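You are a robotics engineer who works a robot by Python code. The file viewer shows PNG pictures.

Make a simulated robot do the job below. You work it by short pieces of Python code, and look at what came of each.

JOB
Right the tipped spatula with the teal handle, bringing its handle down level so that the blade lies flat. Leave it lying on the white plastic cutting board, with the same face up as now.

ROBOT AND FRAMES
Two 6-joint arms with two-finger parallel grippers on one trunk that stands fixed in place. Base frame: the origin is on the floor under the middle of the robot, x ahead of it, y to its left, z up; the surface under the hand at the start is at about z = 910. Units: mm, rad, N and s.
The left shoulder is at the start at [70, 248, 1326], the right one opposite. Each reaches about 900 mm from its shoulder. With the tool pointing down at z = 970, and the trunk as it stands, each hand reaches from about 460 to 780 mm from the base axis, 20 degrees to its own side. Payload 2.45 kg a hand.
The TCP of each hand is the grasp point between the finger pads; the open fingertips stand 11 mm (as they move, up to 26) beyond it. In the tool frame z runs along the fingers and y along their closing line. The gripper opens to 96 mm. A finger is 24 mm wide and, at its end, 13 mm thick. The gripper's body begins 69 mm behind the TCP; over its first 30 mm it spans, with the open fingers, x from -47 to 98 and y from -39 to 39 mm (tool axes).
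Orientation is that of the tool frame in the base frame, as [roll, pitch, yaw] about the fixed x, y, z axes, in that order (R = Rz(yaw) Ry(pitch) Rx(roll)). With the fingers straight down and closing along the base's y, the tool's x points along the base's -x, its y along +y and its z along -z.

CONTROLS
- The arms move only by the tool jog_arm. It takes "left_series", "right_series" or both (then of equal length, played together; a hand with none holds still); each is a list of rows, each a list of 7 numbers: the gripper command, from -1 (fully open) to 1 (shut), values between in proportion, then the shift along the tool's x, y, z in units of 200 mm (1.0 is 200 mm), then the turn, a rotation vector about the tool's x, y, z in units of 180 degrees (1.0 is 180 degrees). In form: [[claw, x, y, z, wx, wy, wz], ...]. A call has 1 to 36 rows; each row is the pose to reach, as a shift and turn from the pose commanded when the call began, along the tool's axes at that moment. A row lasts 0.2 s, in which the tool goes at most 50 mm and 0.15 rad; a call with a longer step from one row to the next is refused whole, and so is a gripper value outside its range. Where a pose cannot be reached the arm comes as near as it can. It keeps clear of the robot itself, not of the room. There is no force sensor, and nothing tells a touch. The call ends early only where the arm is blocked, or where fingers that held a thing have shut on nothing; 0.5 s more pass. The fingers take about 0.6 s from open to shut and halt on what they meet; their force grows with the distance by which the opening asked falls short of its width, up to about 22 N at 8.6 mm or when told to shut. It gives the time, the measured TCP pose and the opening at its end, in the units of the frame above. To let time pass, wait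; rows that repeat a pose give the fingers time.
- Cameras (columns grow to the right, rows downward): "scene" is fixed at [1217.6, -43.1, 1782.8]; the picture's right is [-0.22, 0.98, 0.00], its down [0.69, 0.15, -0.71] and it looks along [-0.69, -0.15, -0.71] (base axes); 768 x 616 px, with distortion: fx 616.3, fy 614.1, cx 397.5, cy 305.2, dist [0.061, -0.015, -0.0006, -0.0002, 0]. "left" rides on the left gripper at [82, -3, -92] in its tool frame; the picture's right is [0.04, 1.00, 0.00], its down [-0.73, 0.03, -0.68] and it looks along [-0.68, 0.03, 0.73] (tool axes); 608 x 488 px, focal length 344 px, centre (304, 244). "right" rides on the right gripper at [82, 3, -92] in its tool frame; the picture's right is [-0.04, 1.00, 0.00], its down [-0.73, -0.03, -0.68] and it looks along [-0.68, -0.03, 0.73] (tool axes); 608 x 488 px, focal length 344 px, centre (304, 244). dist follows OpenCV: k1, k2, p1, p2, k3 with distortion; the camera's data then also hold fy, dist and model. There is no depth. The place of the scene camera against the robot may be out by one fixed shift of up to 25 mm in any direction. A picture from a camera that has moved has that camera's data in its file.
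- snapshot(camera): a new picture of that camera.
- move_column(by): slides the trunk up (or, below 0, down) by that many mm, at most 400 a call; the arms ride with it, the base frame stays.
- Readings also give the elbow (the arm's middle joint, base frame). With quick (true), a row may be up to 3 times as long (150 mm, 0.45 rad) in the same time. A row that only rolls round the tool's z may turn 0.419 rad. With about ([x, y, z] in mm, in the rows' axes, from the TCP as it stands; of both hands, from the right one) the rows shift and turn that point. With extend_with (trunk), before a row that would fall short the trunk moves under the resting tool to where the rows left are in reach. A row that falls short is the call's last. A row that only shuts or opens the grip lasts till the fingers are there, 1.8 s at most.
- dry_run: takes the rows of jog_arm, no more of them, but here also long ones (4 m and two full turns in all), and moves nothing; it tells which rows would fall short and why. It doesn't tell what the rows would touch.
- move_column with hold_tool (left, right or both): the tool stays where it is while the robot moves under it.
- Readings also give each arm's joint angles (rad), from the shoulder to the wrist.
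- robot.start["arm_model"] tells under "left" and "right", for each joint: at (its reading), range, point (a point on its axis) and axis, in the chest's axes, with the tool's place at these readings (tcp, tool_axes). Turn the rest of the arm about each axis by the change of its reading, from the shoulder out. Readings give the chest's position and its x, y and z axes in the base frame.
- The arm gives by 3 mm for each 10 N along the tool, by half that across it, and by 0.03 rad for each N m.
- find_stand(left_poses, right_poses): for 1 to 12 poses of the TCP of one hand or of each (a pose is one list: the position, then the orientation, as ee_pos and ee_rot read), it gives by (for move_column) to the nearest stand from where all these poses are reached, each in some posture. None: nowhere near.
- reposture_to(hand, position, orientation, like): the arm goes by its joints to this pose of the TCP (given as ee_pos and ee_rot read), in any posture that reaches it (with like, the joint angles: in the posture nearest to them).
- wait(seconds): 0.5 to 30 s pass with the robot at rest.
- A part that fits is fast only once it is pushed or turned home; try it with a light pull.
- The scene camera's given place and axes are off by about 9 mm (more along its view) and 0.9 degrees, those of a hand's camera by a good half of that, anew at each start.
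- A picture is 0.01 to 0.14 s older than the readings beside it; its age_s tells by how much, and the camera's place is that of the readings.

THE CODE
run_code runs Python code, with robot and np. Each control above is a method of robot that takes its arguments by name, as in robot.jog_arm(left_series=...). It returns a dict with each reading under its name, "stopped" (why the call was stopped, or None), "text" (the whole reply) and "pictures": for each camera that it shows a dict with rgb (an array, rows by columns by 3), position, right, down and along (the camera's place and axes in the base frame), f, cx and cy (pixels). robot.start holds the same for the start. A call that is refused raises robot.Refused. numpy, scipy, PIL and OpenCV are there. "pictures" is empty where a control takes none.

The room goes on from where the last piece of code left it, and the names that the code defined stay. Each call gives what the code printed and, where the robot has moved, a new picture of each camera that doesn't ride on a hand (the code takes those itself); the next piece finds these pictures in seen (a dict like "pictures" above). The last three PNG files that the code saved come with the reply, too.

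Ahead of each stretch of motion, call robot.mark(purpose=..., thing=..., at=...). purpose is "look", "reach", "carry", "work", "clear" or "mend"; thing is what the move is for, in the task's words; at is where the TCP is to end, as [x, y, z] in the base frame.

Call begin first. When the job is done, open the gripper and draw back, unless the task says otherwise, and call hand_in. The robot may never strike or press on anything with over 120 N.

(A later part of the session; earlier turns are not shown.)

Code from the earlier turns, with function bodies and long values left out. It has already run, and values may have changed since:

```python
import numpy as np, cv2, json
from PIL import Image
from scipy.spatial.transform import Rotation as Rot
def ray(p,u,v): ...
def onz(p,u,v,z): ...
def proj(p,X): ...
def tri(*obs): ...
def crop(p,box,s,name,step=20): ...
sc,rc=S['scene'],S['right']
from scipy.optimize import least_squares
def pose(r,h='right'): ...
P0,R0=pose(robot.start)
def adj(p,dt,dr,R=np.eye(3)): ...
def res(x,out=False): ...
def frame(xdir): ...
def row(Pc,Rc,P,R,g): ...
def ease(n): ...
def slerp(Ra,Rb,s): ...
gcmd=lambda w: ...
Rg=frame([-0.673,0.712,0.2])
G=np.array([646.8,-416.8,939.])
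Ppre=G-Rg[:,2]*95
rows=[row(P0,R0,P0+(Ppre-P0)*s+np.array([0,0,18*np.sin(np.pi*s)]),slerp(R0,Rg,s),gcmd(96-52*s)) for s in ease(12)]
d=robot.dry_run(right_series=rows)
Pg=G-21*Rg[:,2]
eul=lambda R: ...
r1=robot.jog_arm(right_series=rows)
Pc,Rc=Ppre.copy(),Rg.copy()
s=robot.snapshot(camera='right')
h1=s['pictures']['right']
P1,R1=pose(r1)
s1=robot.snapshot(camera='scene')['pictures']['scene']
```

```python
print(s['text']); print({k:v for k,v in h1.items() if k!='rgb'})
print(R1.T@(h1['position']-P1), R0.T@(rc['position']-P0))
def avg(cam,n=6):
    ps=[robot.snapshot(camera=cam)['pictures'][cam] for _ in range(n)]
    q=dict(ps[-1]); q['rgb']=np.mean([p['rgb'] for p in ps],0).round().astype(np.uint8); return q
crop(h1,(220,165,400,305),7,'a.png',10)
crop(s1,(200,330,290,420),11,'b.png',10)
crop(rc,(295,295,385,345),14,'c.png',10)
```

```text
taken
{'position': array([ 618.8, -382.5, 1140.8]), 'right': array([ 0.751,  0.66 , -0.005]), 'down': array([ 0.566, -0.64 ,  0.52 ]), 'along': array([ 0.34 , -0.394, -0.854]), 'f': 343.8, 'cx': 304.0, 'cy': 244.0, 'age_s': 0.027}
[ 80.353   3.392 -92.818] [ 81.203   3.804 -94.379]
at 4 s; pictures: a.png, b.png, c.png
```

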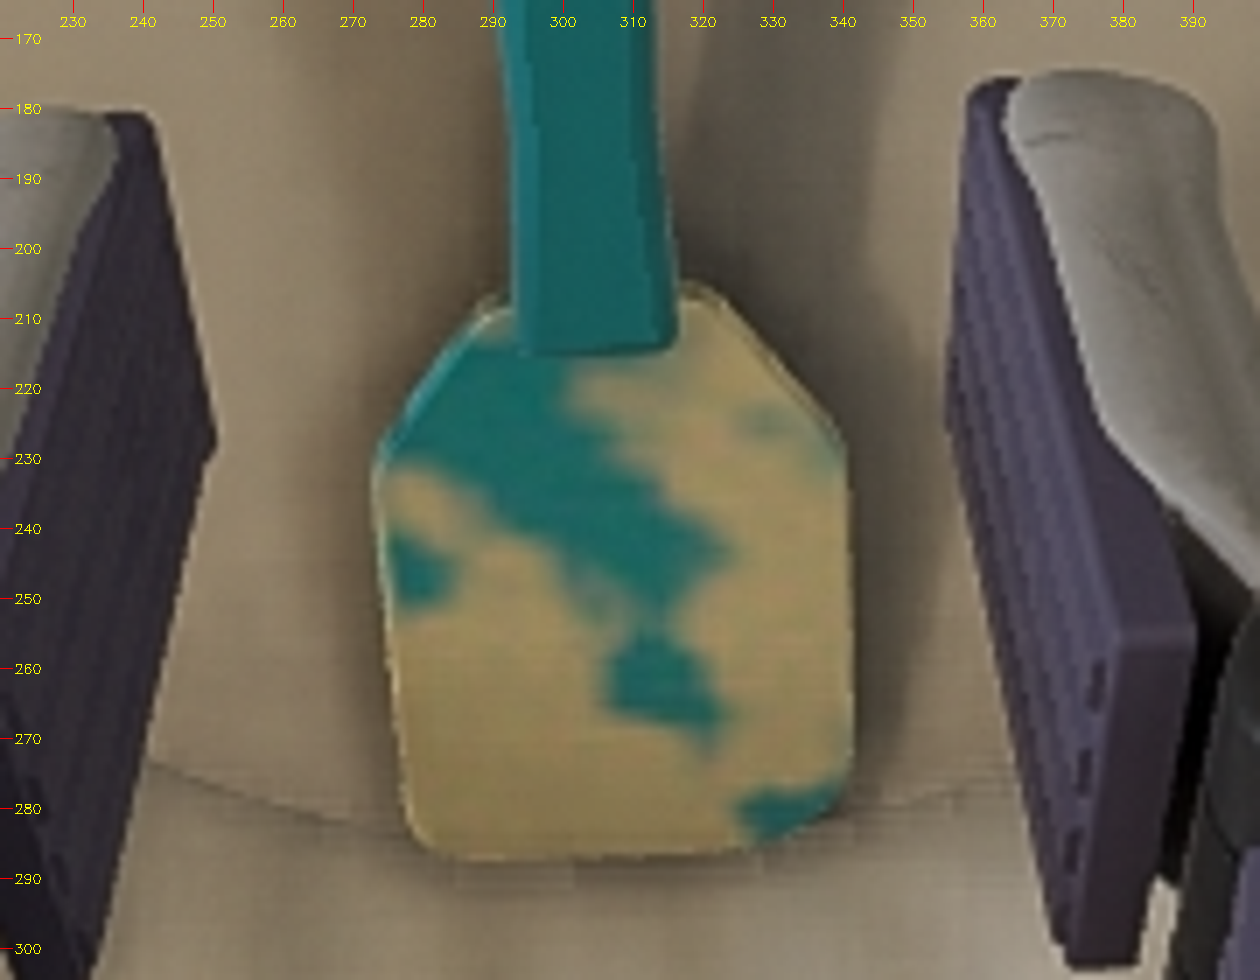

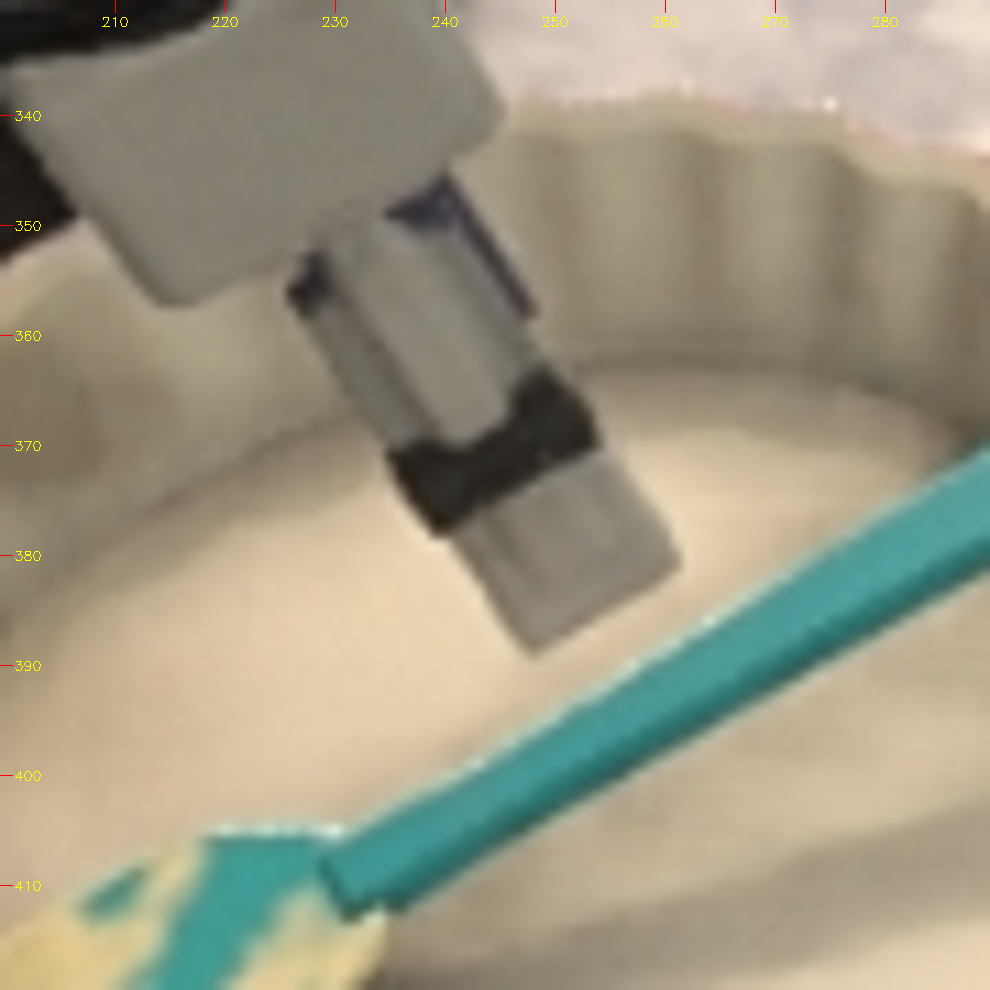

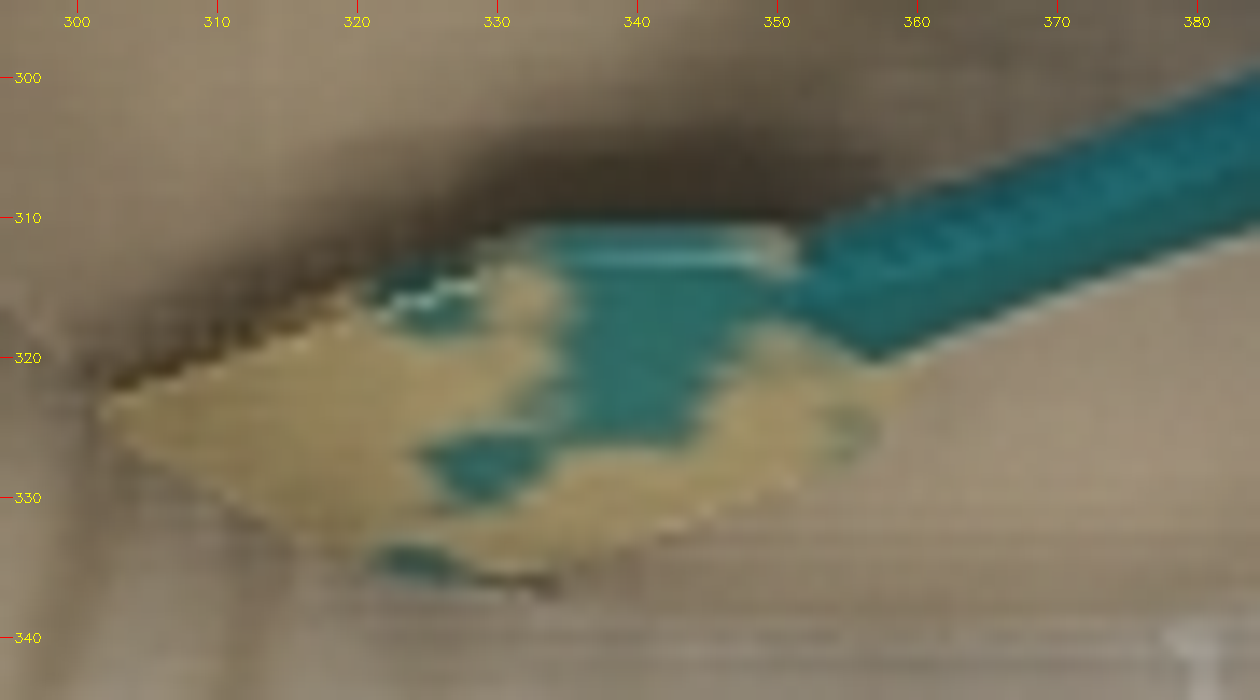

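```python
def tcp_cam(h,R): return h['position']-R@np.array([82,3,-92.])
T0,T1=tcp_cam(rc,R0),tcp_cam(h1,R1)
# features: scene, hand0, hand1
F3=dict(cornerA=((185,427),(302.3,323.7),(279.5,285)),blob=((205.3,427.5),(329,327.7),(314,262.5)),blobfar=((195.5,440.5),(324.3,334.6),(330.5,280.7)),
 blobs=((210,410.8),(325.7,316.5),(279.5,246)),junc=((230,410.3),(353.5,318),(305,214.5)),faint=((227.7,420.3),(355,325),(329.5,224.5)),end=((334,350),(521,260),None))
names=list(F3)
def res(x,out=False):
    s=adj(sc,x[0:3],x[3:6]); h=adj(rc,x[6:9],x[9:12],R0); g=adj(adj(h1,x[6:9],x[9:12],R1),x[21:24],x[24:27])
    r=[x[0:3]/14,x[3:6]/0.01,x[6:9]/3,x[9:12]/0.005,x[21:24]/0.7,x[24:27]/0.002]
    zo,zm,hw=x[18:21]; r.append([(zo-11)/1.,(zm-25.5)/1.5,(hw-11.7)/0.7])
    for i,k in enumerate(names):
        X=x[27+3*i:30+3*i]
        for c,uv,sg in zip((s,h,g),F3[k],(.6,.7,1.)):
            if uv is not None: r.append((proj(c,X)[0]-uv)/sg)
    for X,uv in [(T0+R0@[hw,-48,zo],(228.7,222.7)),(T0+R0@[-hw,-48,zo],(223.3,230.3)),(T0+R0@[-hw,48,zo],(274.5,238)),((692.8,200.1,1120.7),(683,421)),
                 (T1+R1@[hw,22.3+12,zm-1],(261.5,380.8)),(T1+R1@[-hw,22.3+12,zm-1],(248,389.2))]:
        r.append((proj(s,X)[0]-uv)/1.0)
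    g0=adj(h1,x[6:9],x[9:12],R1)
    for c,T,R,w,z,uvs in[(h,T0,R0,48,zo,[(166,204.3),(184.3,252.5),(435,194.5),(422.5,245)]),(g0,T1,R1,22.3,zm,[(241,180.5),(250.5,228),(358,176),(354.5,224.5)])]:
        r.append(((proj(c,[T+R@t for t in np.array([(hw,-w,z),(-hw,-w,z),(hw,w,z),(-hw,w,z)])])-uvs)/1.5).ravel())
    cx,cy,cz,a,L,W=x[12:18]
    e1=np.array([np.cos(a),np.sin(a),0]);e2=np.array([-np.sin(a),np.cos(a),0]);C=np.array([cx,cy,cz])
    B=[C+e1*L/2-e2*W/2,C-e1*L/2-e2*W/2,C-e1*L/2+e2*W/2,C+e1*L/2+e2*W/2]
    r.append(((proj(s,B)-[(66.3,311.3),(205.8,263.3),(243,326),(90,386.8)])/0.8).ravel())
    r.append((proj(h,B[2])[0]-(293.5,179))); r.append((proj(g,B[3])[0]-(132.5,376))/1.5)
    for c,(i,j),uv in [(h,(0,3),(0,241.5)),(h,(0,3),(90,281.5)),(h,(2,3),(168,294)),(h,(0,1),(2,80)),(h,(0,1),(26,0)),(h,(1,2),(66,0)),(g,(0,3),(0,380)),(g,(2,3),(0,103))]:
        o,d=ray(c,*uv); n=np.cross(B[i]-o,B[j]-o); n/=np.linalg.norm(n); r.append([n@d*344/1.5])
    if out: return s,h,g,B
    return np.concatenate(r)
x0=np.r_[np.zeros(12),510,-680,918,-0.8,275,212,11,25,12,np.zeros(6),np.concatenate([tri((sc,*F3[k][0]),(rc,*F3[k][1]))[0] for k in names])]
o=least_squares(res,x0,x_scale='jac'); x=o.x
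sd=np.sqrt(np.diag(np.linalg.inv(o.jac.T@o.jac)))
print(o.cost,x[:12],x[12:18],x[18:27],sd[:21],sep='\n')
for i,k in enumerate(names): X=x[27+3*i:30+3*i]; print(k,X.round(1),(R1.T@(X-T1)).round(1),sd[27+3*i:30+3*i].round(1))
print(o.fun.round(1))
scA,rcA,h1A,B=res(x,True); print(np.round(B)); xcal=x.copy()
# handle edges in h1
hsv=cv2.cvtColor(h1['rgb'],cv2.COLOR_RGB2HSV); m=(hsv[...,0]>80)&(hsv[...,0]<100)&(hsv[...,1]>90)
for v in range(2,210,15):
    u=np.where(m[v,250:340])[0]+250; print(v,u.min(),u.max())
```

```text
19.65798849503389
[-4.211 -7.542  2.812 -0.004 -0.001  0.001  1.975  2.914  3.01   0.005 -0.007  0.009]
[ 504.788 -696.383  914.215   -0.808  276.961  217.301]
[11.371 24.678 12.073 -0.499  0.368 -0.045 -0.     0.001  0.   ]
[3.67  4.297 3.146 0.004 0.004 0.003 0.541 0.469 0.971 0.003 0.003 0.002 0.965 1.182 1.531 0.004 1.255 1.328 0.815 0.906 0.239]
cornerA [ 718.9 -526.4  914.3] [-133.   -24.1   95.3] [1.  1.  1.6]
blob [ 719.9 -488.2  922.3] [-104.9    2.9   92.9] [0.9 1.  1.6]
blobfar [ 743.7 -494.8  918. ] [-126.5   15.6   92.9] [1.  1.  1.7]
blobs [ 689.7 -492.8  925.2] [-87.2 -22.   93.5] [0.9 0.9 1.6]
junc [ 685.1 -458.2  931.5] [-58.3  -1.5  93. ] [0.9 0.9 1.6]
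faint [ 703.6 -454.3  929.5] [-68.4  14.5  93. ] [0.9 0.9 1.6]
end [ 549.4 -316.3  966.6] [141.1  -2.2  97.9] [1.1 1.  1.4]
[-0.3 -0.5  0.2 -0.4 -0.1  0.1  0.7  1.   1.   1.  -1.3  1.9 -0.7  0.5 -0.1 -0.   0.7  0.2  0.4 -0.5  0.5 -0.2 -2.  -1.6 -0.7  2.5 -0.5 -0.3  0.2
  0.2  0.3 -0.3 -0.4 -0.2  0.2  0.   0.4 -0.2 -0.4  0.2  0.7  0.1  0.5 -0.6 -0.2 -0.1  0.1 -0.3  0.4  0.  -0.4  0.2  0.5  0.5  0.1 -0.5  0.3  0.
 -0.  -0.   0.   0.6 -0.6  0.7 -0.3 -0.3 -0.8 -0.1  0.1  0.  -0.  -0.3 -0.3  0.1  0.2  0.5 -0.1 -0.   0.2 -0.2 -0.1  0.4 -0.   0.5 -0.1 -0.4 -0.1
 -0.2 -0.1 -0.4  0.3 -0.6 -0.  -0.1  1.   1.1  0.7 -0.1  0.1 -1.   1.   0.1 -0.   0.4  0.3 -0.4  1.2 -0.2 -0.7]
[[ 522. -872.  914.]
 [ 331. -671.  914.]
 [ 488. -521.  914.]
 [ 679. -721.  914.]]
2 271 310
17 273 310
32 275 310
47 277 310
62 279 310
77 281 311
92 282 311
107 284 311
122 286 311
137 288 312
152 290 312
167 291 312
182 293 313
197 293 314
at 4 s; pictures: none, as the robot has not moved
```

```python
from scipy.ndimage import map_coordinates
def teal(p):
    a=p['rgb'].astype(float); return (a[...,1]+a[...,2]-2*a[...,0])/(a.sum(2)+20)
def edges(p,Xa,Xb,half):
    a,b=proj(p,[Xa,Xb]); t=(b-a)/np.linalg.norm(b-a); n=np.array([-t[1],t[0]]); c=(a+b)/2
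    ss=np.arange(-half,half,.1); T=teal(p)
    pr=np.mean([map_coordinates(T,[(c+k*t)[1]+ss*n[1],(c+k*t)[0]+ss*n[0]],order=1) for k in(-2,-1,0,1,2)],0)
    th=(np.percentile(pr,80)+pr.min())/2; i=np.where(pr>th)[0]
    return c+ss[i[0]]*n,c+ss[i[-1]]*n
import matplotlib; matplotlib.use('Agg'); import matplotlib.pyplot as plt
fig,ax=plt.subplots(2,3,figsize=(15,10)); ax=ax.ravel()
for a_,tx in zip(ax,[-45,-25,0,20,40,110]):
    for p,half,col in[(scA,9,'r'),(rcA,12,'g'),(h1A,30,'b')]:
        if tx>60 and col!='r': continue
        for uv in edges(p,T1+R1@[tx-3,-1.7,96],T1+R1@[tx+3,-1.7,96],half):
            o_,d=ray(p,*uv); o_=R1.T@(o_-T1); d=R1.T@d
            pts=np.array([o_+d*(z-o_[2])/d[2] for z in(75,115)]); a_.plot(pts[:,1],pts[:,2],col)
    a_.set_xlim(-18,14);a_.set_ylim(112,80);a_.set_aspect(1);a_.grid();a_.set_title(tx)
plt.tight_layout();plt.savefig('a.png',dpi=80)
```

```text
Traceback (most recent call last):
  File "code10", line 11, in <module>
    import matplotlib; matplotlib.use('Agg'); import matplotlib.pyplot as plt
    ^^^^^^^^^^^^^^^^^
ModuleNotFoundError: No module named 'matplotlib'
at 4 s; pictures: none, as the robot has not moved
```

```python
def sections(cams,txs,cy,cz,name):
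    tiles=[]
    for tx in txs:
        im=np.full((450,450,3),255,np.uint8); f=lambda y,z:(int(225+(y-cy)*14),int(225+(z-cz)*14))
        for k in range(-14,15,2):
            cv2.line(im,f(cy+k,cz-16),f(cy+k,cz+16),(220,220,220),1);cv2.line(im,f(cy-16,cz+k),f(cy+16,cz+k),(220,220,220),1)
            cv2.putText(im,str(cz+k),(2,f(0,cz+k)[1]+4),0,.4,(0,0,0));cv2.putText(im,str(cy+k),(f(cy+k,0)[0]-8,445),0,.35,(0,0,0))
        for p,T,R,half,col,xm in cams:
            if tx>xm: continue
            for uv in edges(p,T+R@[tx-3,cy,cz],T+R@[tx+3,cy,cz],half):
                o_,d=ray(p,*uv); o_=R.T@(o_-T); d=R.T@d
                q=[o_+d*(z-o_[2])/d[2] for z in(cz-20,cz+20)]; cv2.line(im,f(q[0][1],q[0][2]),f(q[1][1],q[1][2]),col,1)
        cv2.putText(im,'x=%d'%tx,(40,20),0,.6,(0,0,0)); tiles.append(im)
    Image.fromarray(np.vstack([np.hstack(tiles[:3]),np.hstack(tiles[3:])])).save(name)
sections([(scA,T1,R1,9,(255,0,0),200),(rcA,T1,R1,12,(0,160,0),50),(h1A,T1,R1,30,(0,0,255),50)],[-45,-25,0,20,40,110],-2,96,'a.png')
```

```text
at 4 s; pictures: a.png
```

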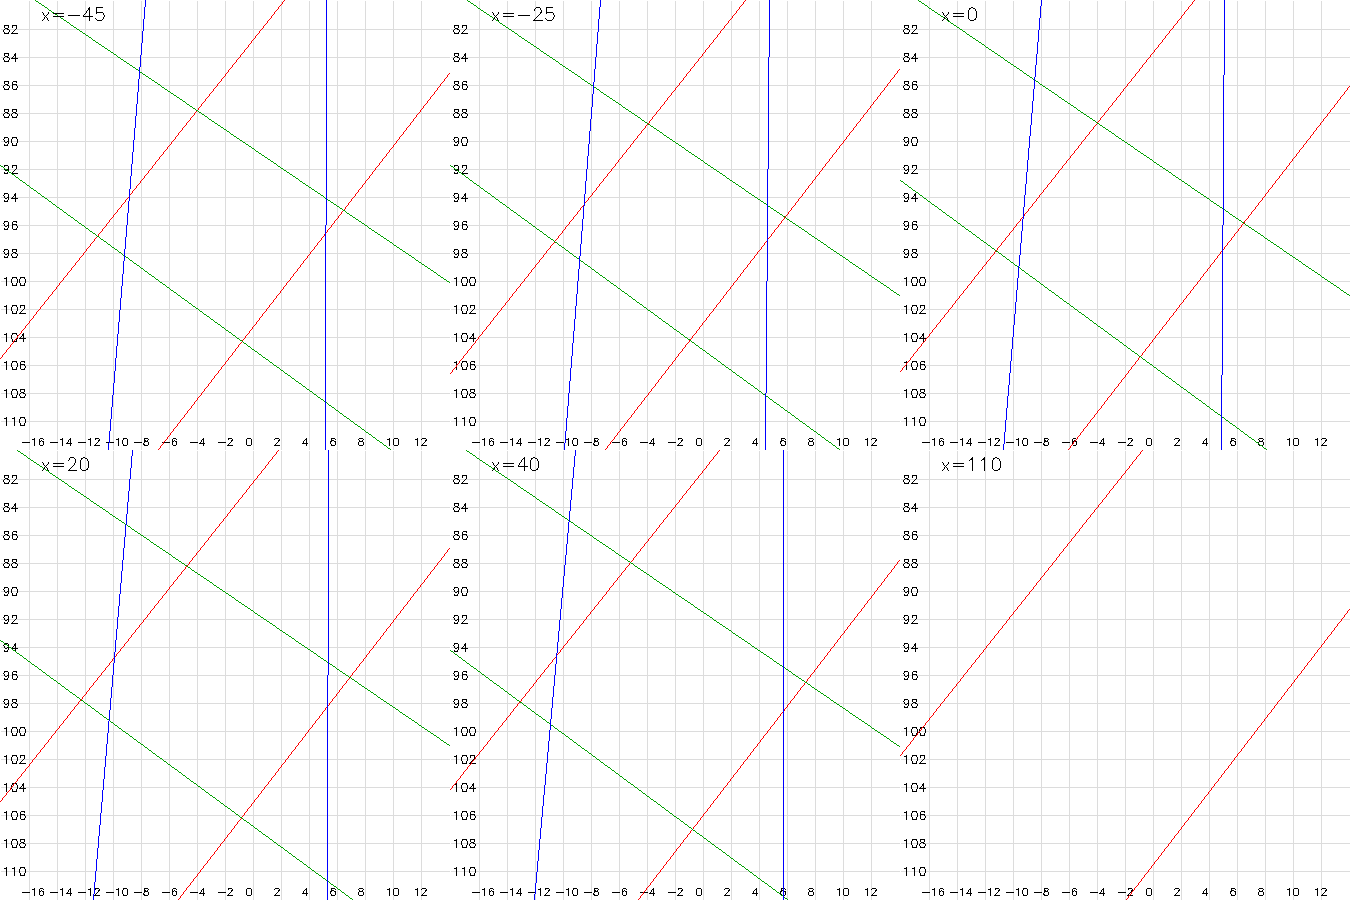

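```python
Pg=Pc+Rc@np.array([0,-2.0,77.])
robot.mark(purpose="reach",thing="spatula with the teal handle",at=[float(v) for v in Pg.round()])
rows=[row(Pc,Rc,Pc+(Pg-Pc)*s,Rc,gcmd(44-12*s)) for s in ease(6)]
r2=robot.jog_arm(right_series=rows); print(r2['text']); Pc=Pg.copy()
h2=robot.snapshot(camera='right')['pictures']['right']; P2,R2=pose(r2); T2=tcp_cam(h2,R2)
print(Pg,P2,T2,R1.T@(T2-T1))
h2A=adj(h2,xcal[6:9],xcal[9:12],R2)
for i,k in enumerate(names[:-1]): print(k,proj(h2A,xcal[27+3*i:30+3*i]))
crop(h2,(150,60,460,440),3,'a.png',20)
```

```text
time_s: 5.2
left_ee_pos: [681.1, 248.1, 1131.8]
left_ee_rot: [-3.141, -0.002, 3.141]
left_opening: 95.8
left_joint angles: [2.135, 0.0, 0.0, 1.196, 0.0, -0.935, 0.0]
left_elbow: [401.4, 248.7, 1499.9]
right_ee_pos: [645.5, -421.2, 957.2]
right_ee_rot: [-3.138, -0.201, 2.331]
right_opening: 31.9
right_joint angles: [1.716, 0.34, 0.0, 0.859, 0.047, -1.025, 0.45]
right_elbow: [425.6, -373.0, 1348.5]
right joints allow a turn about the tool's z of: [2.443, -3.316]
trunk travel left (down, up): [-810.0, 30.0]
chest position: [7.1, -1.1, 1325.8]
chest axes: [[1.0, 0.0, -0.0051], [0.0, 1.0, 0.0008], [0.0051, -0.0008, 1.0]]
[ 647.82  -420.79   956.636] [ 645.5 -421.2  957.2] [ 646.497 -421.014  957.492] [-0.648 -3.908 78.217]
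cornerA [[281.854 374.551]]
blob [[322.495 355.671]]
blobfar [[342.937 372.639]]
blobs [[277.652 339.456]]
junc [[312.365 308.576]]
faint [[343.833 319.508]]
at 5 s; pictures: scene, a.png
```

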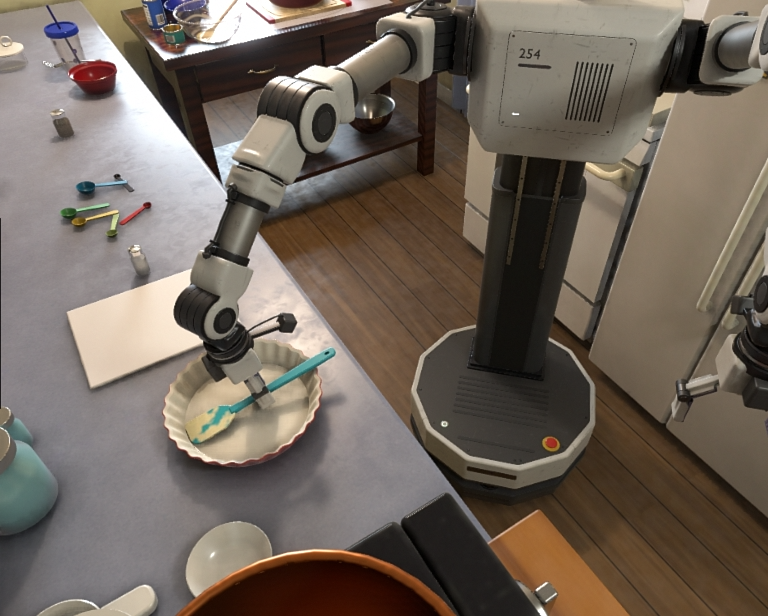

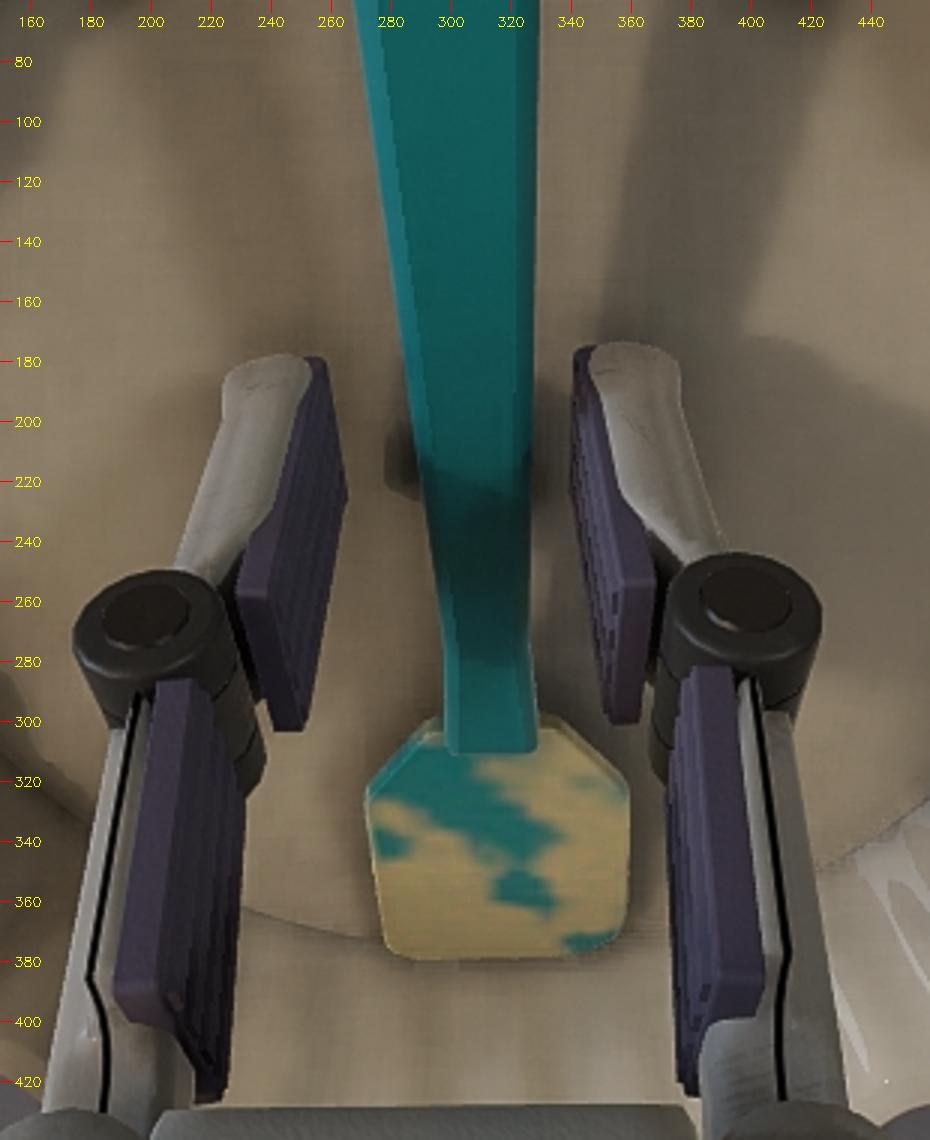

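```python
Pg=Pc+Rc@np.array([0,1.7,-0.7])
robot.mark(purpose="reach",thing="spatula with the teal handle",at=[float(v) for v in Pg.round()])
rows=[row(Pc,Rc,Pg,Rc,gcmd(20)),row(Pc,Rc,Pg,Rc,1)]
r3=robot.jog_arm(right_series=rows); print(r3['text']); Pc=Pg.copy()
h3=robot.snapshot(camera='right')['pictures']['right']; P3,R3=pose(r3); T3=tcp_cam(h3,R3)
s3=robot.snapshot(camera='scene')['pictures']['scene']
print(Pg,P3,T3,R1.T@(T3-T1))
crop(h3,(150,60,460,440),3,'a.png',20)
crop(s3,(155,325,345,475),7,'b.png')
```

```text
time_s: 5.9
left_ee_pos: [681.2, 248.0, 1131.6]
left_ee_rot: [-3.141, -0.002, 3.141]
left_opening: 95.8
left_joint angles: [2.135, 0.0, 0.0, 1.196, 0.0, -0.935, 0.0]
left_elbow: [401.4, 248.7, 1499.9]
right_ee_pos: [646.2, -420.2, 958.9]
right_ee_rot: [-3.138, -0.201, 2.331]
right_opening: 17.7
right_joint angles: [1.714, 0.337, 0.0, 0.848, 0.049, -1.033, 0.452]
right_elbow: [423.6, -371.5, 1343.7]
right joints allow a turn about the tool's z of: [2.443, -3.316]
trunk travel left (down, up): [-810.0, 30.0]
chest position: [7.2, -1.1, 1325.8]
chest axes: [[1.0, 0.0, -0.0052], [0.0, 1.0, 0.0008], [0.0052, -0.0008, 1.0]]
[ 649.151 -419.724  957.322] [ 646.2 -420.2  958.9] [ 646.697 -420.214  959.992] [ 0.284 -3.206 75.858]
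at 6 s; pictures: scene, a.png, b.png
```

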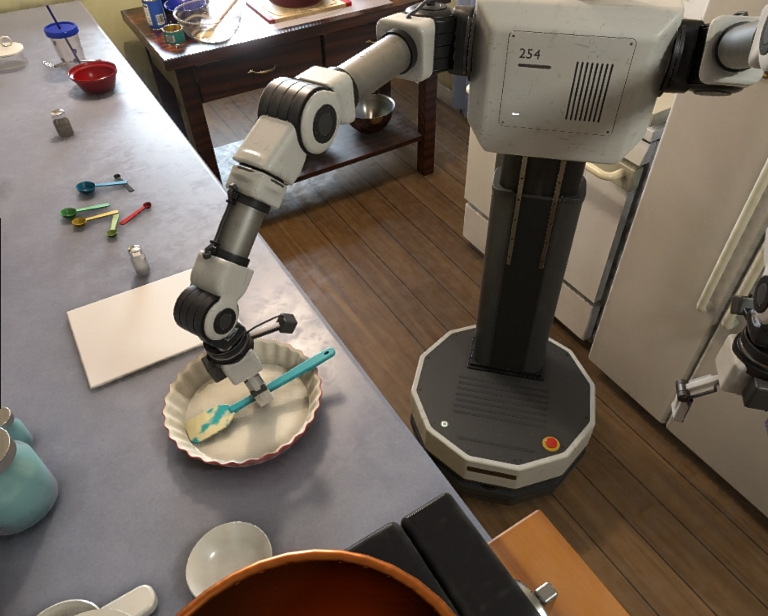

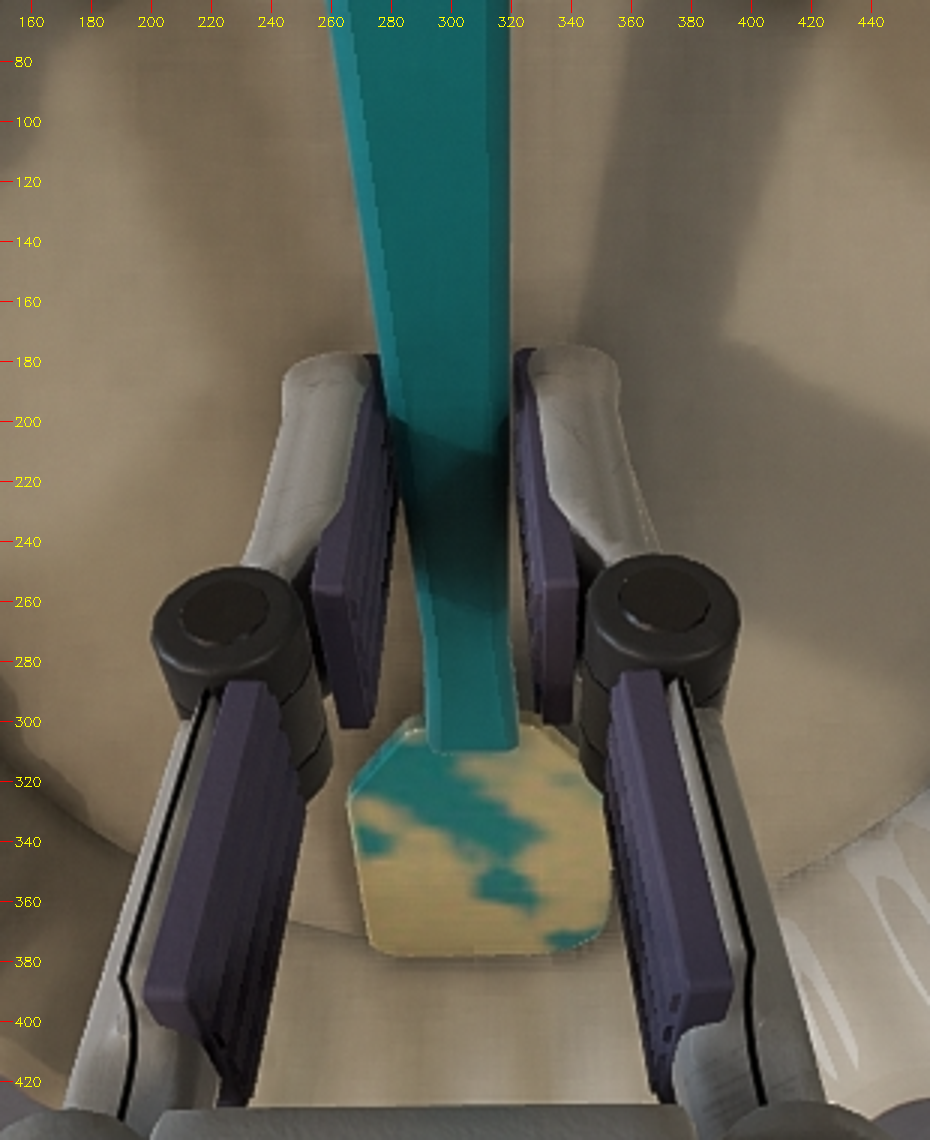

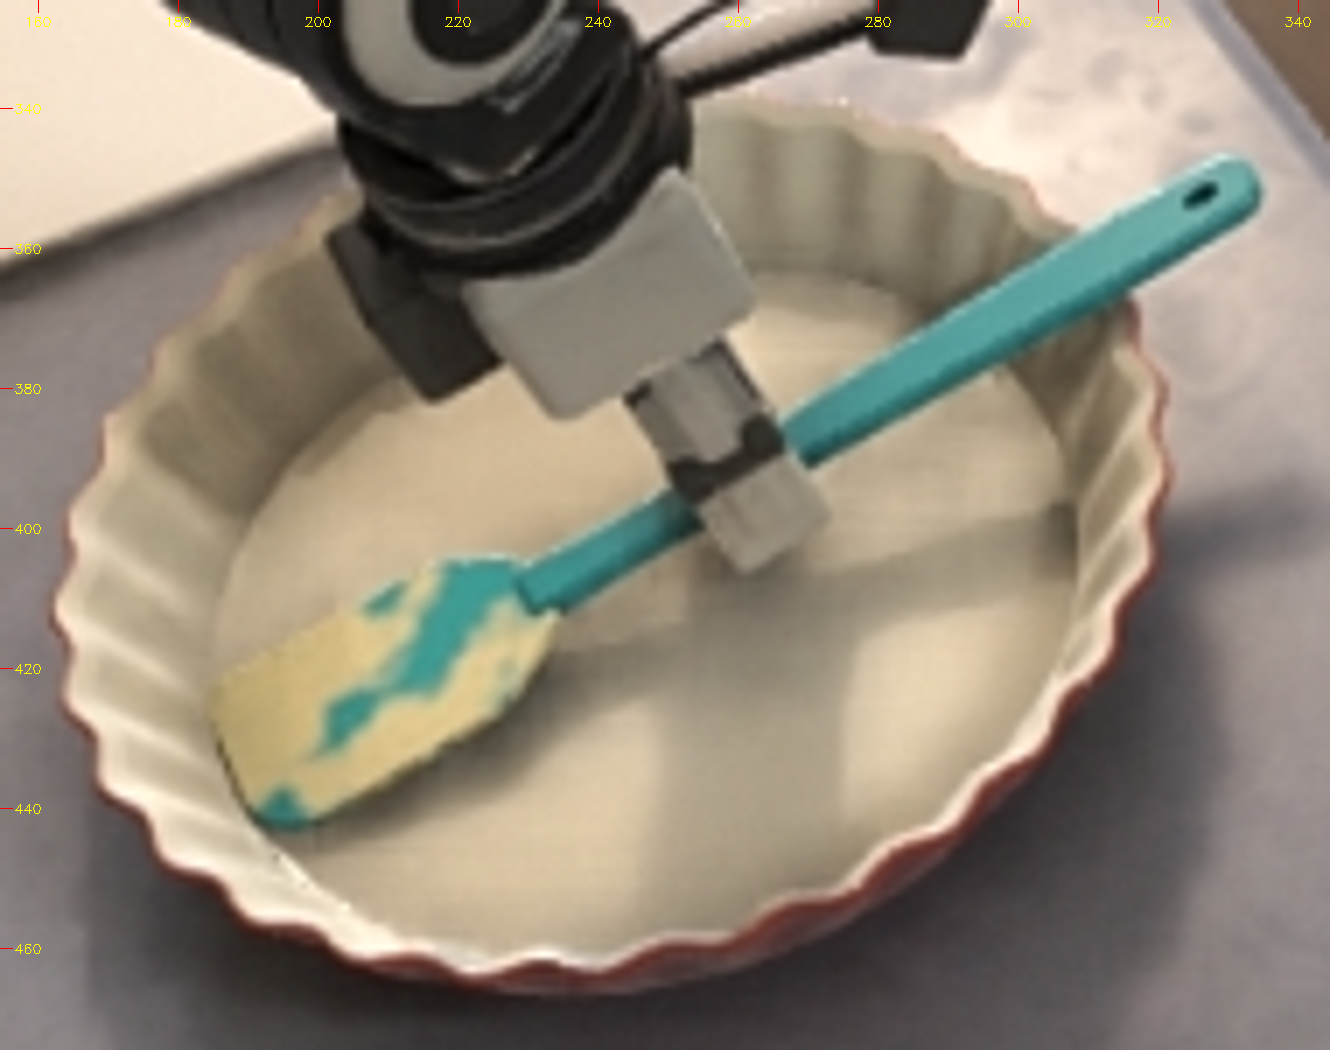

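```python
q=robot.snapshot(camera='right'); print({k:v for k,v in q.items() if k!='pictures'})
h3b=q['pictures']['right']
crop(h3,(240,160,370,320),6,'a.png',20);crop(h3b,(240,160,370,320),6,'b.png',20)
Image.fromarray(np.hstack([np.array(Image.open('a.png')),np.array(Image.open('b.png'))])).save('c.png')
import os; os.remove('a.png'); os.remove('b.png')
```

```text
{'stopped': None, 'text': 'taken', 'taken': ''}
at 6 s; pictures: c.png
```

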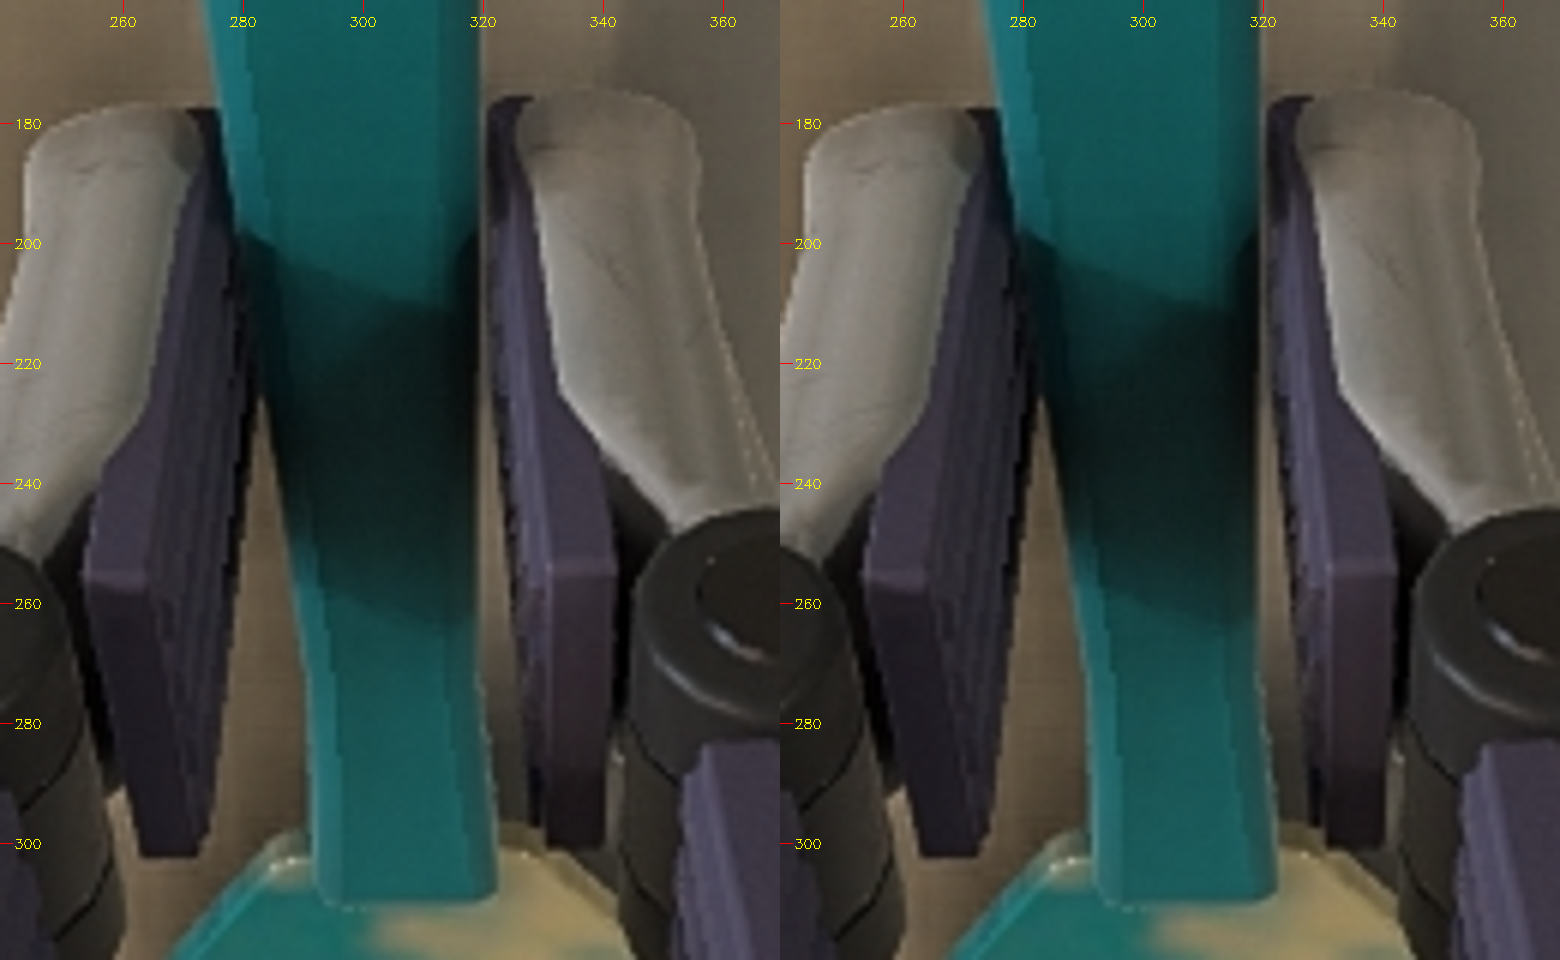

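```python
from scipy.interpolate import BSpline
rim=np.array([onz(scA,u,v,955) for u,v in[(162,411),(177,376),(215,346),(262,338),(298,349),(321,392),(304,432),(260,463),(205,462),(169,437)]])
A=np.c_[2*rim[:,:2],np.ones(len(rim))];c=np.linalg.lstsq(A,(rim[:,:2]**2).sum(1),rcond=None)[0];DC=c[:2];DR=np.sqrt(c[2]+DC@DC);print(DC,DR)
SH=onz(scA,143,272,905);print(SH)
a=np.radians(-81);Rp=frame([-np.cos(a),-np.sin(a),0.008])
Pplace=np.array([504.8,-696.4,940.])+6*Rp[:,0]; Ph=Pplace+[0,0,28]
cp=np.array([Pc,Pc+[-3,3,50],Pc+[-8,-2,95],(Pc+Ph)/2+[0,0,90],Ph+[6,12,65],Ph])
sp=BSpline([0,0,0,0,1/3,2/3,1,1,1,1],cp,3); tt=np.linspace(0,1,500); pp=sp(tt); L=np.r_[0,np.cumsum(np.linalg.norm(np.diff(pp,axis=0),axis=1))]
pts=np.array([[x_,y_,25] for x_ in range(-137,142,6) for y_ in((-25,25) if x_<-55 else(-9,9))])
rows=[]
for s in ease(18):
    P=sp(np.interp(s*L[-1],L,tt)); u=np.clip((s-0.06)/0.8,0,1); u=u*u*(3-2*u); R=slerp(Rc,Rp,u)
    W=P+pts@R.T; rr=np.linalg.norm(W[:,:2]-DC,axis=1); near=(rr>DR-15)&(rr<DR+10)
    print(P.round(),round(u,2),(W[near,2].min()-955).round() if near.any() else None,np.linalg.norm(W[:,:2]-SH[:2],axis=1).min().round())
    rows.append(row(Pc,Rc,P,R,1))
print(robot.dry_run(right_series=rows)['text'])
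```

```text
[ 668.277 -436.401] 128.8669538409042
[ 375.608 -793.089  905.   ]
[ 649. -420.  961.] 0.0 -2.0 430.0
[ 648. -419.  971.] 0.0 9.0 430.0
[ 647. -419.  988.] 0.0 25.0 429.0
[ 645. -420. 1009.] 0.02 46.0 426.0
[ 639. -430. 1031.] 0.07 68.0 412.0
[ 627. -452. 1045.] 0.16 41.0 383.0
[ 613. -480. 1050.] 0.28 50.0 346.0
[ 598. -509. 1051.] 0.42 60.0 307.0
[ 583. -540. 1050.] 0.57 68.0 266.0
[ 568. -570. 1047.] 0.72 70.0 228.0
[ 552. -599. 1043.] 0.85 None 194.0
[ 538. -626. 1037.] 0.94 None 166.0
[ 525. -650. 1027.] 0.99 None 146.0
[ 515. -669. 1012.] 1.0 None 133.0
[ 509. -681.  996.] 1.0 None 124.0
[ 506. -687.  982.] 1.0 None 120.0
[ 504. -690.  972.] 1.0 None 118.0
[ 504. -690.  968.] 1.0 None 118.0
every row is in reach
at 6 s; pictures: scene
```

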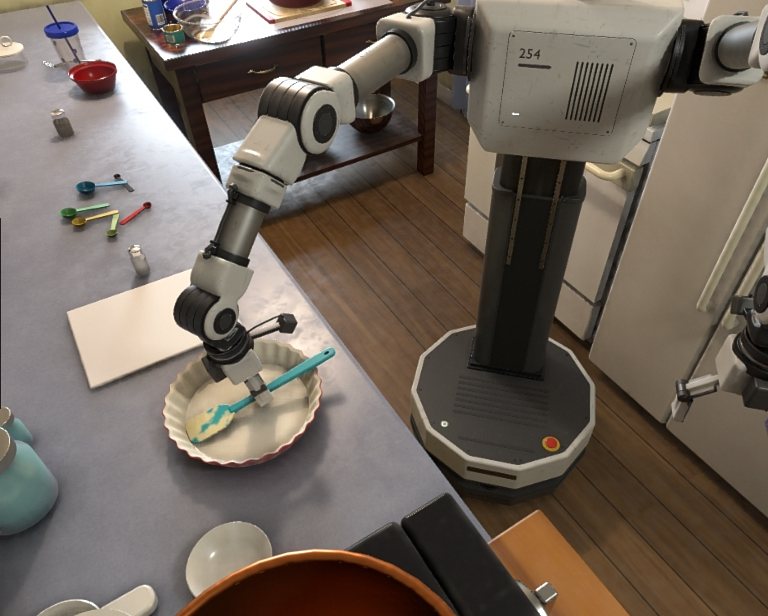

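```python
robot.mark(purpose="carry",thing="spatula with the teal handle",at=[float(v) for v in Pplace.round()])
r4=robot.jog_arm(right_series=rows); print(r4['text'],r4['stopped']); Pc,Rc=Ph.copy(),Rp.copy()
h4=robot.snapshot(camera='right')['pictures']['right']; P4,R4=pose(r4); T4=tcp_cam(h4,R4)
s4=robot.snapshot(camera='scene')['pictures']['scene']
print(Pc,P4,T4,Rot.from_matrix(Rc.T@R4).as_rotvec())
crop(h4,(0,0,608,488),2,'a.png',40)
crop(s4,(50,240,260,400),6,'b.png')
```

```text
time_s: 10.7
left_ee_pos: [681.0, 247.8, 1131.8]
left_ee_rot: [-3.141, -0.002, 3.141]
left_opening: 95.8
left_joint angles: [2.131, 0.002, 0.0, 1.19, 0.0, -0.939, -0.002]
left_elbow: [407.1, 247.5, 1497.6]
right_ee_pos: [500.0, -691.7, 969.4]
right_ee_rot: [3.14, -0.01, 1.729]
right_opening: 17.7
right_joint angles: [1.92, 0.902, 0.0, 1.026, -0.368, -0.805, 0.803]
right_elbow: [298.6, -542.5, 1374.5]
right joints allow a turn about the tool's z of: [2.094, -3.665]
trunk travel left (down, up): [-810.0, 30.0]
chest position: [5.9, -3.1, 1324.0]
chest axes: [[1.0, 0.0, -0.0044], [0.0, 1.0, 0.0019], [0.0044, -0.0019, 1.0]] None
[ 503.861 -690.474  968.048] [ 500.  -691.7  969.4] [ 499.455 -691.413  970.08 ] [-0.002  0.002 -0.001]
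at 11 s; pictures: scene, a.png, b.png
```

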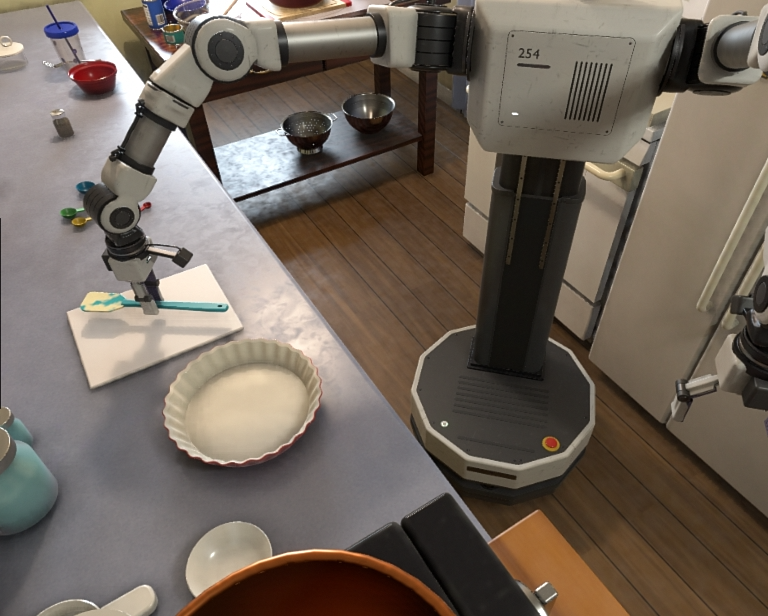

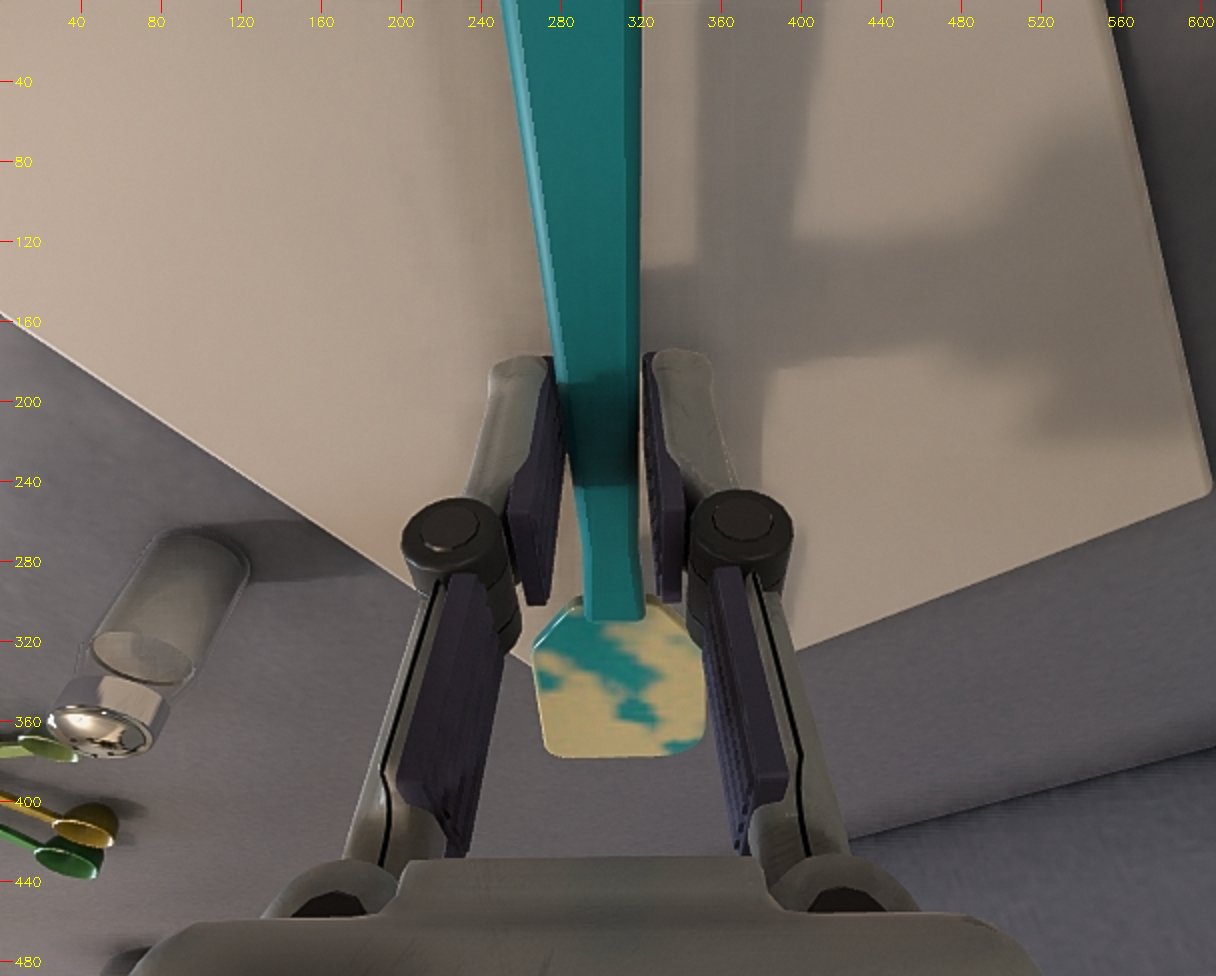

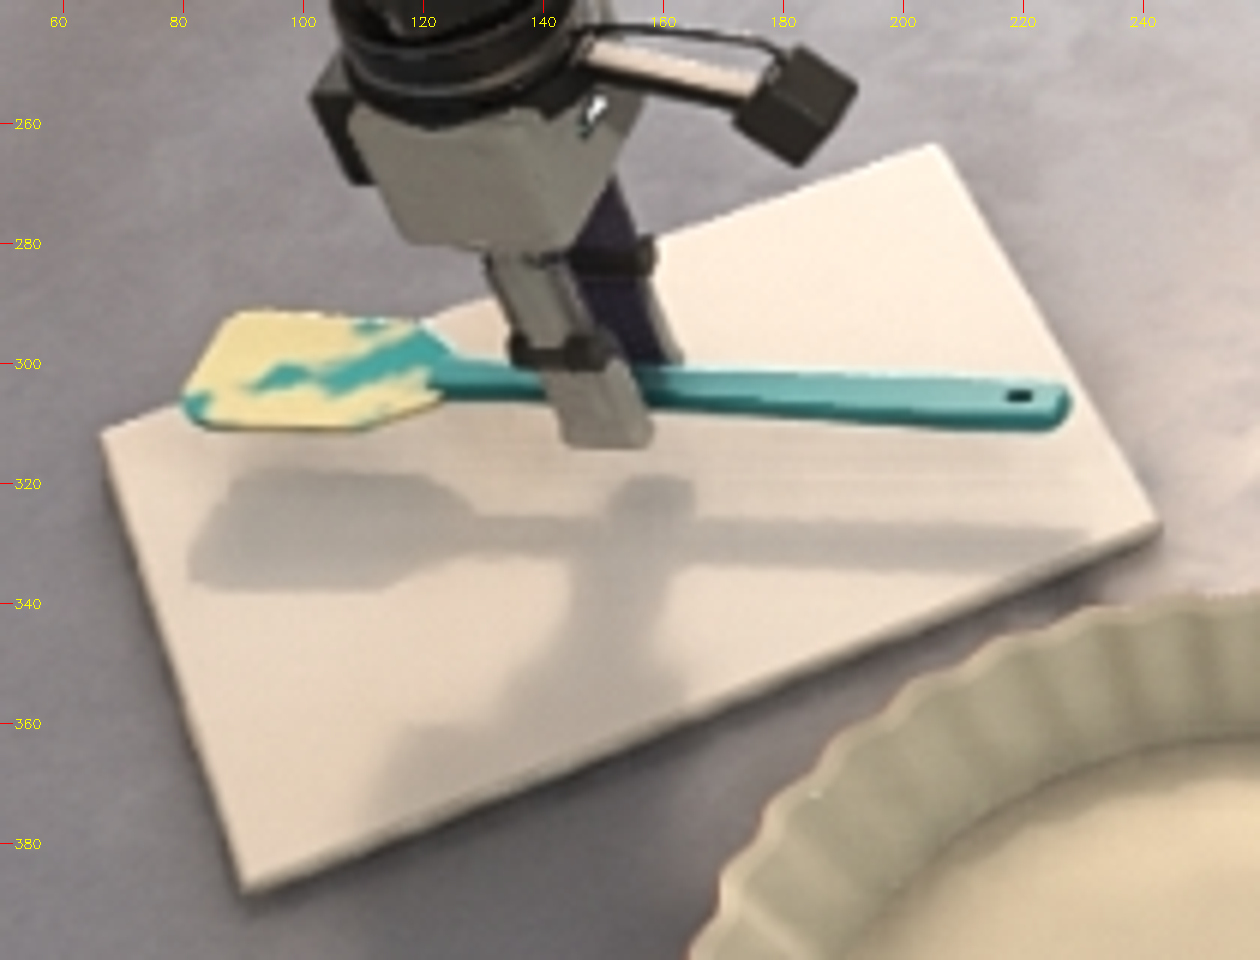

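```python
gray=h4['rgb'].astype(float)[...,0]
def vedge(u,v0):
    pr=gray[v0-8:v0+9,u]; g=np.abs(np.diff(pr)); i=g.argmax(); w=g[max(i-1,0):i+2]; return (u,v0-8+.5+(np.arange(max(i-1,0),i+2)*w).sum()/w.sum())
E=[((0,1),vedge(u,v)) for u,v in[(10,163),(100,224),(190,284)]]+[((0,3),vedge(u,v)) for u,v in[(415,318),(500,286),(590,251)]]+[((2,3),(556,20)),((2,3),(602,225))]
print(E)
n0=len(xcal)
def res2(x,out=False):
    r=[res(x[:n0])]; s,h,g,B=res(x[:n0],True); dt,dr=x[n0:n0+3],x[n0+3:]
    c=adj(adj(h4,x[6:9],x[9:12],R4),dt,dr); r+=[dt/0.8,dr/0.002]
    for (i,j),uv in E:
        o,d=ray(c,*uv); n=np.cross(B[i]-o,B[j]-o); n/=np.linalg.norm(n); r.append([n@d*344/1.5])
    r.append(((proj(s,[T4+dt+R4@[12,8.9+12,24.5],T4+dt+R4@[-12,8.9+12,24.5]])-[(158,314.3),(143.3,314)])).ravel())
    if out: return s,c,B
    return np.concatenate(r)
o=least_squares(res2,np.r_[xcal,np.zeros(6)],x_scale='jac'); x2=o.x
C=np.linalg.inv(o.jac.T@o.jac); k=n0+2
print(o.cost,x2[:21],x2[n0:],o.fun[-12:].round(1))
sB,cB,B=res2(x2,True); T4f=T4+x2[n0:n0+3]
print('TCP above board',T4f[2]-x2[14],np.sqrt(C[14,14]+C[k,k]-2*C[14,k]))
for nme,a_,b_ in [('blob',(96.5,302.3),(316,355)),('far',(82.3,306.5),(338,373)),('small',(111,293.8),(273.5,339.5))]:
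    print(nme,tri((sB,*a_),(cB,*b_)))
# fingertip depth
c0=adj(h4,x2[6:9],x2[9:12],R4)
for uv in[(276,177.3),(321.5,175.5)]:
    o_,d=ray(c0,*uv);o_=R4.T@(o_-T4);d=R4.T@d;print(o_+d*(x2[20]-o_[0])/d[0])
o_,d=ray(sB,228,306.8);o_=R4.T@(o_-T4f);d=R4.T@d;e=o_+d*(0-o_[1])/d[1];print('end',e,T4f+R4@e)
```

```text
[((0, 1), (10, np.float64(163.4848484848485))), ((0, 1), (100, np.float64(223.52678571428572))), ((0, 1), (190, np.float64(283.09183673469386))), ((0, 3), (415, np.float64(318.3987341772152))), ((0, 3), (500, np.float64(286.219512195122))), ((0, 3), (590, np.float64(252.1144578313253))), ((2, 3), (556, 20)), ((2, 3), (602, 225))]
21.65469186683491 [  -4.753   -5.883    3.091   -0.006   -0.002    0.002    2.027    3.045    2.871    0.006   -0.007    0.01   504.753 -696.991  914.319   -0.808
  277.347  217.575   11.257   24.58    12.081] [-0.067  0.473 -0.149  0.    -0.     0.   ] [-0.2 -0.2  0.1 -0.2 -0.   0.2 -0.2  0.4 -1.6  0.1  0.5  0. ]
TCP above board 55.612056469067625 1.1188934162068171
blob (array([ 519.2, -794.5,  953.4]), [0.2, 0.2])
far (array([ 535.7, -812.9,  954.4]), [0.2, 0.2])
small (array([ 493. , -780. ,  953.9]), [0.4, 0.4])
[12.081 -9.088 26.218]
[12.081  8.613 26.206]
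end [143.672   0.     18.779] [ 476.755 -548.88   952.59 ]
at 11 s; pictures: none, as the robot has not moved
```

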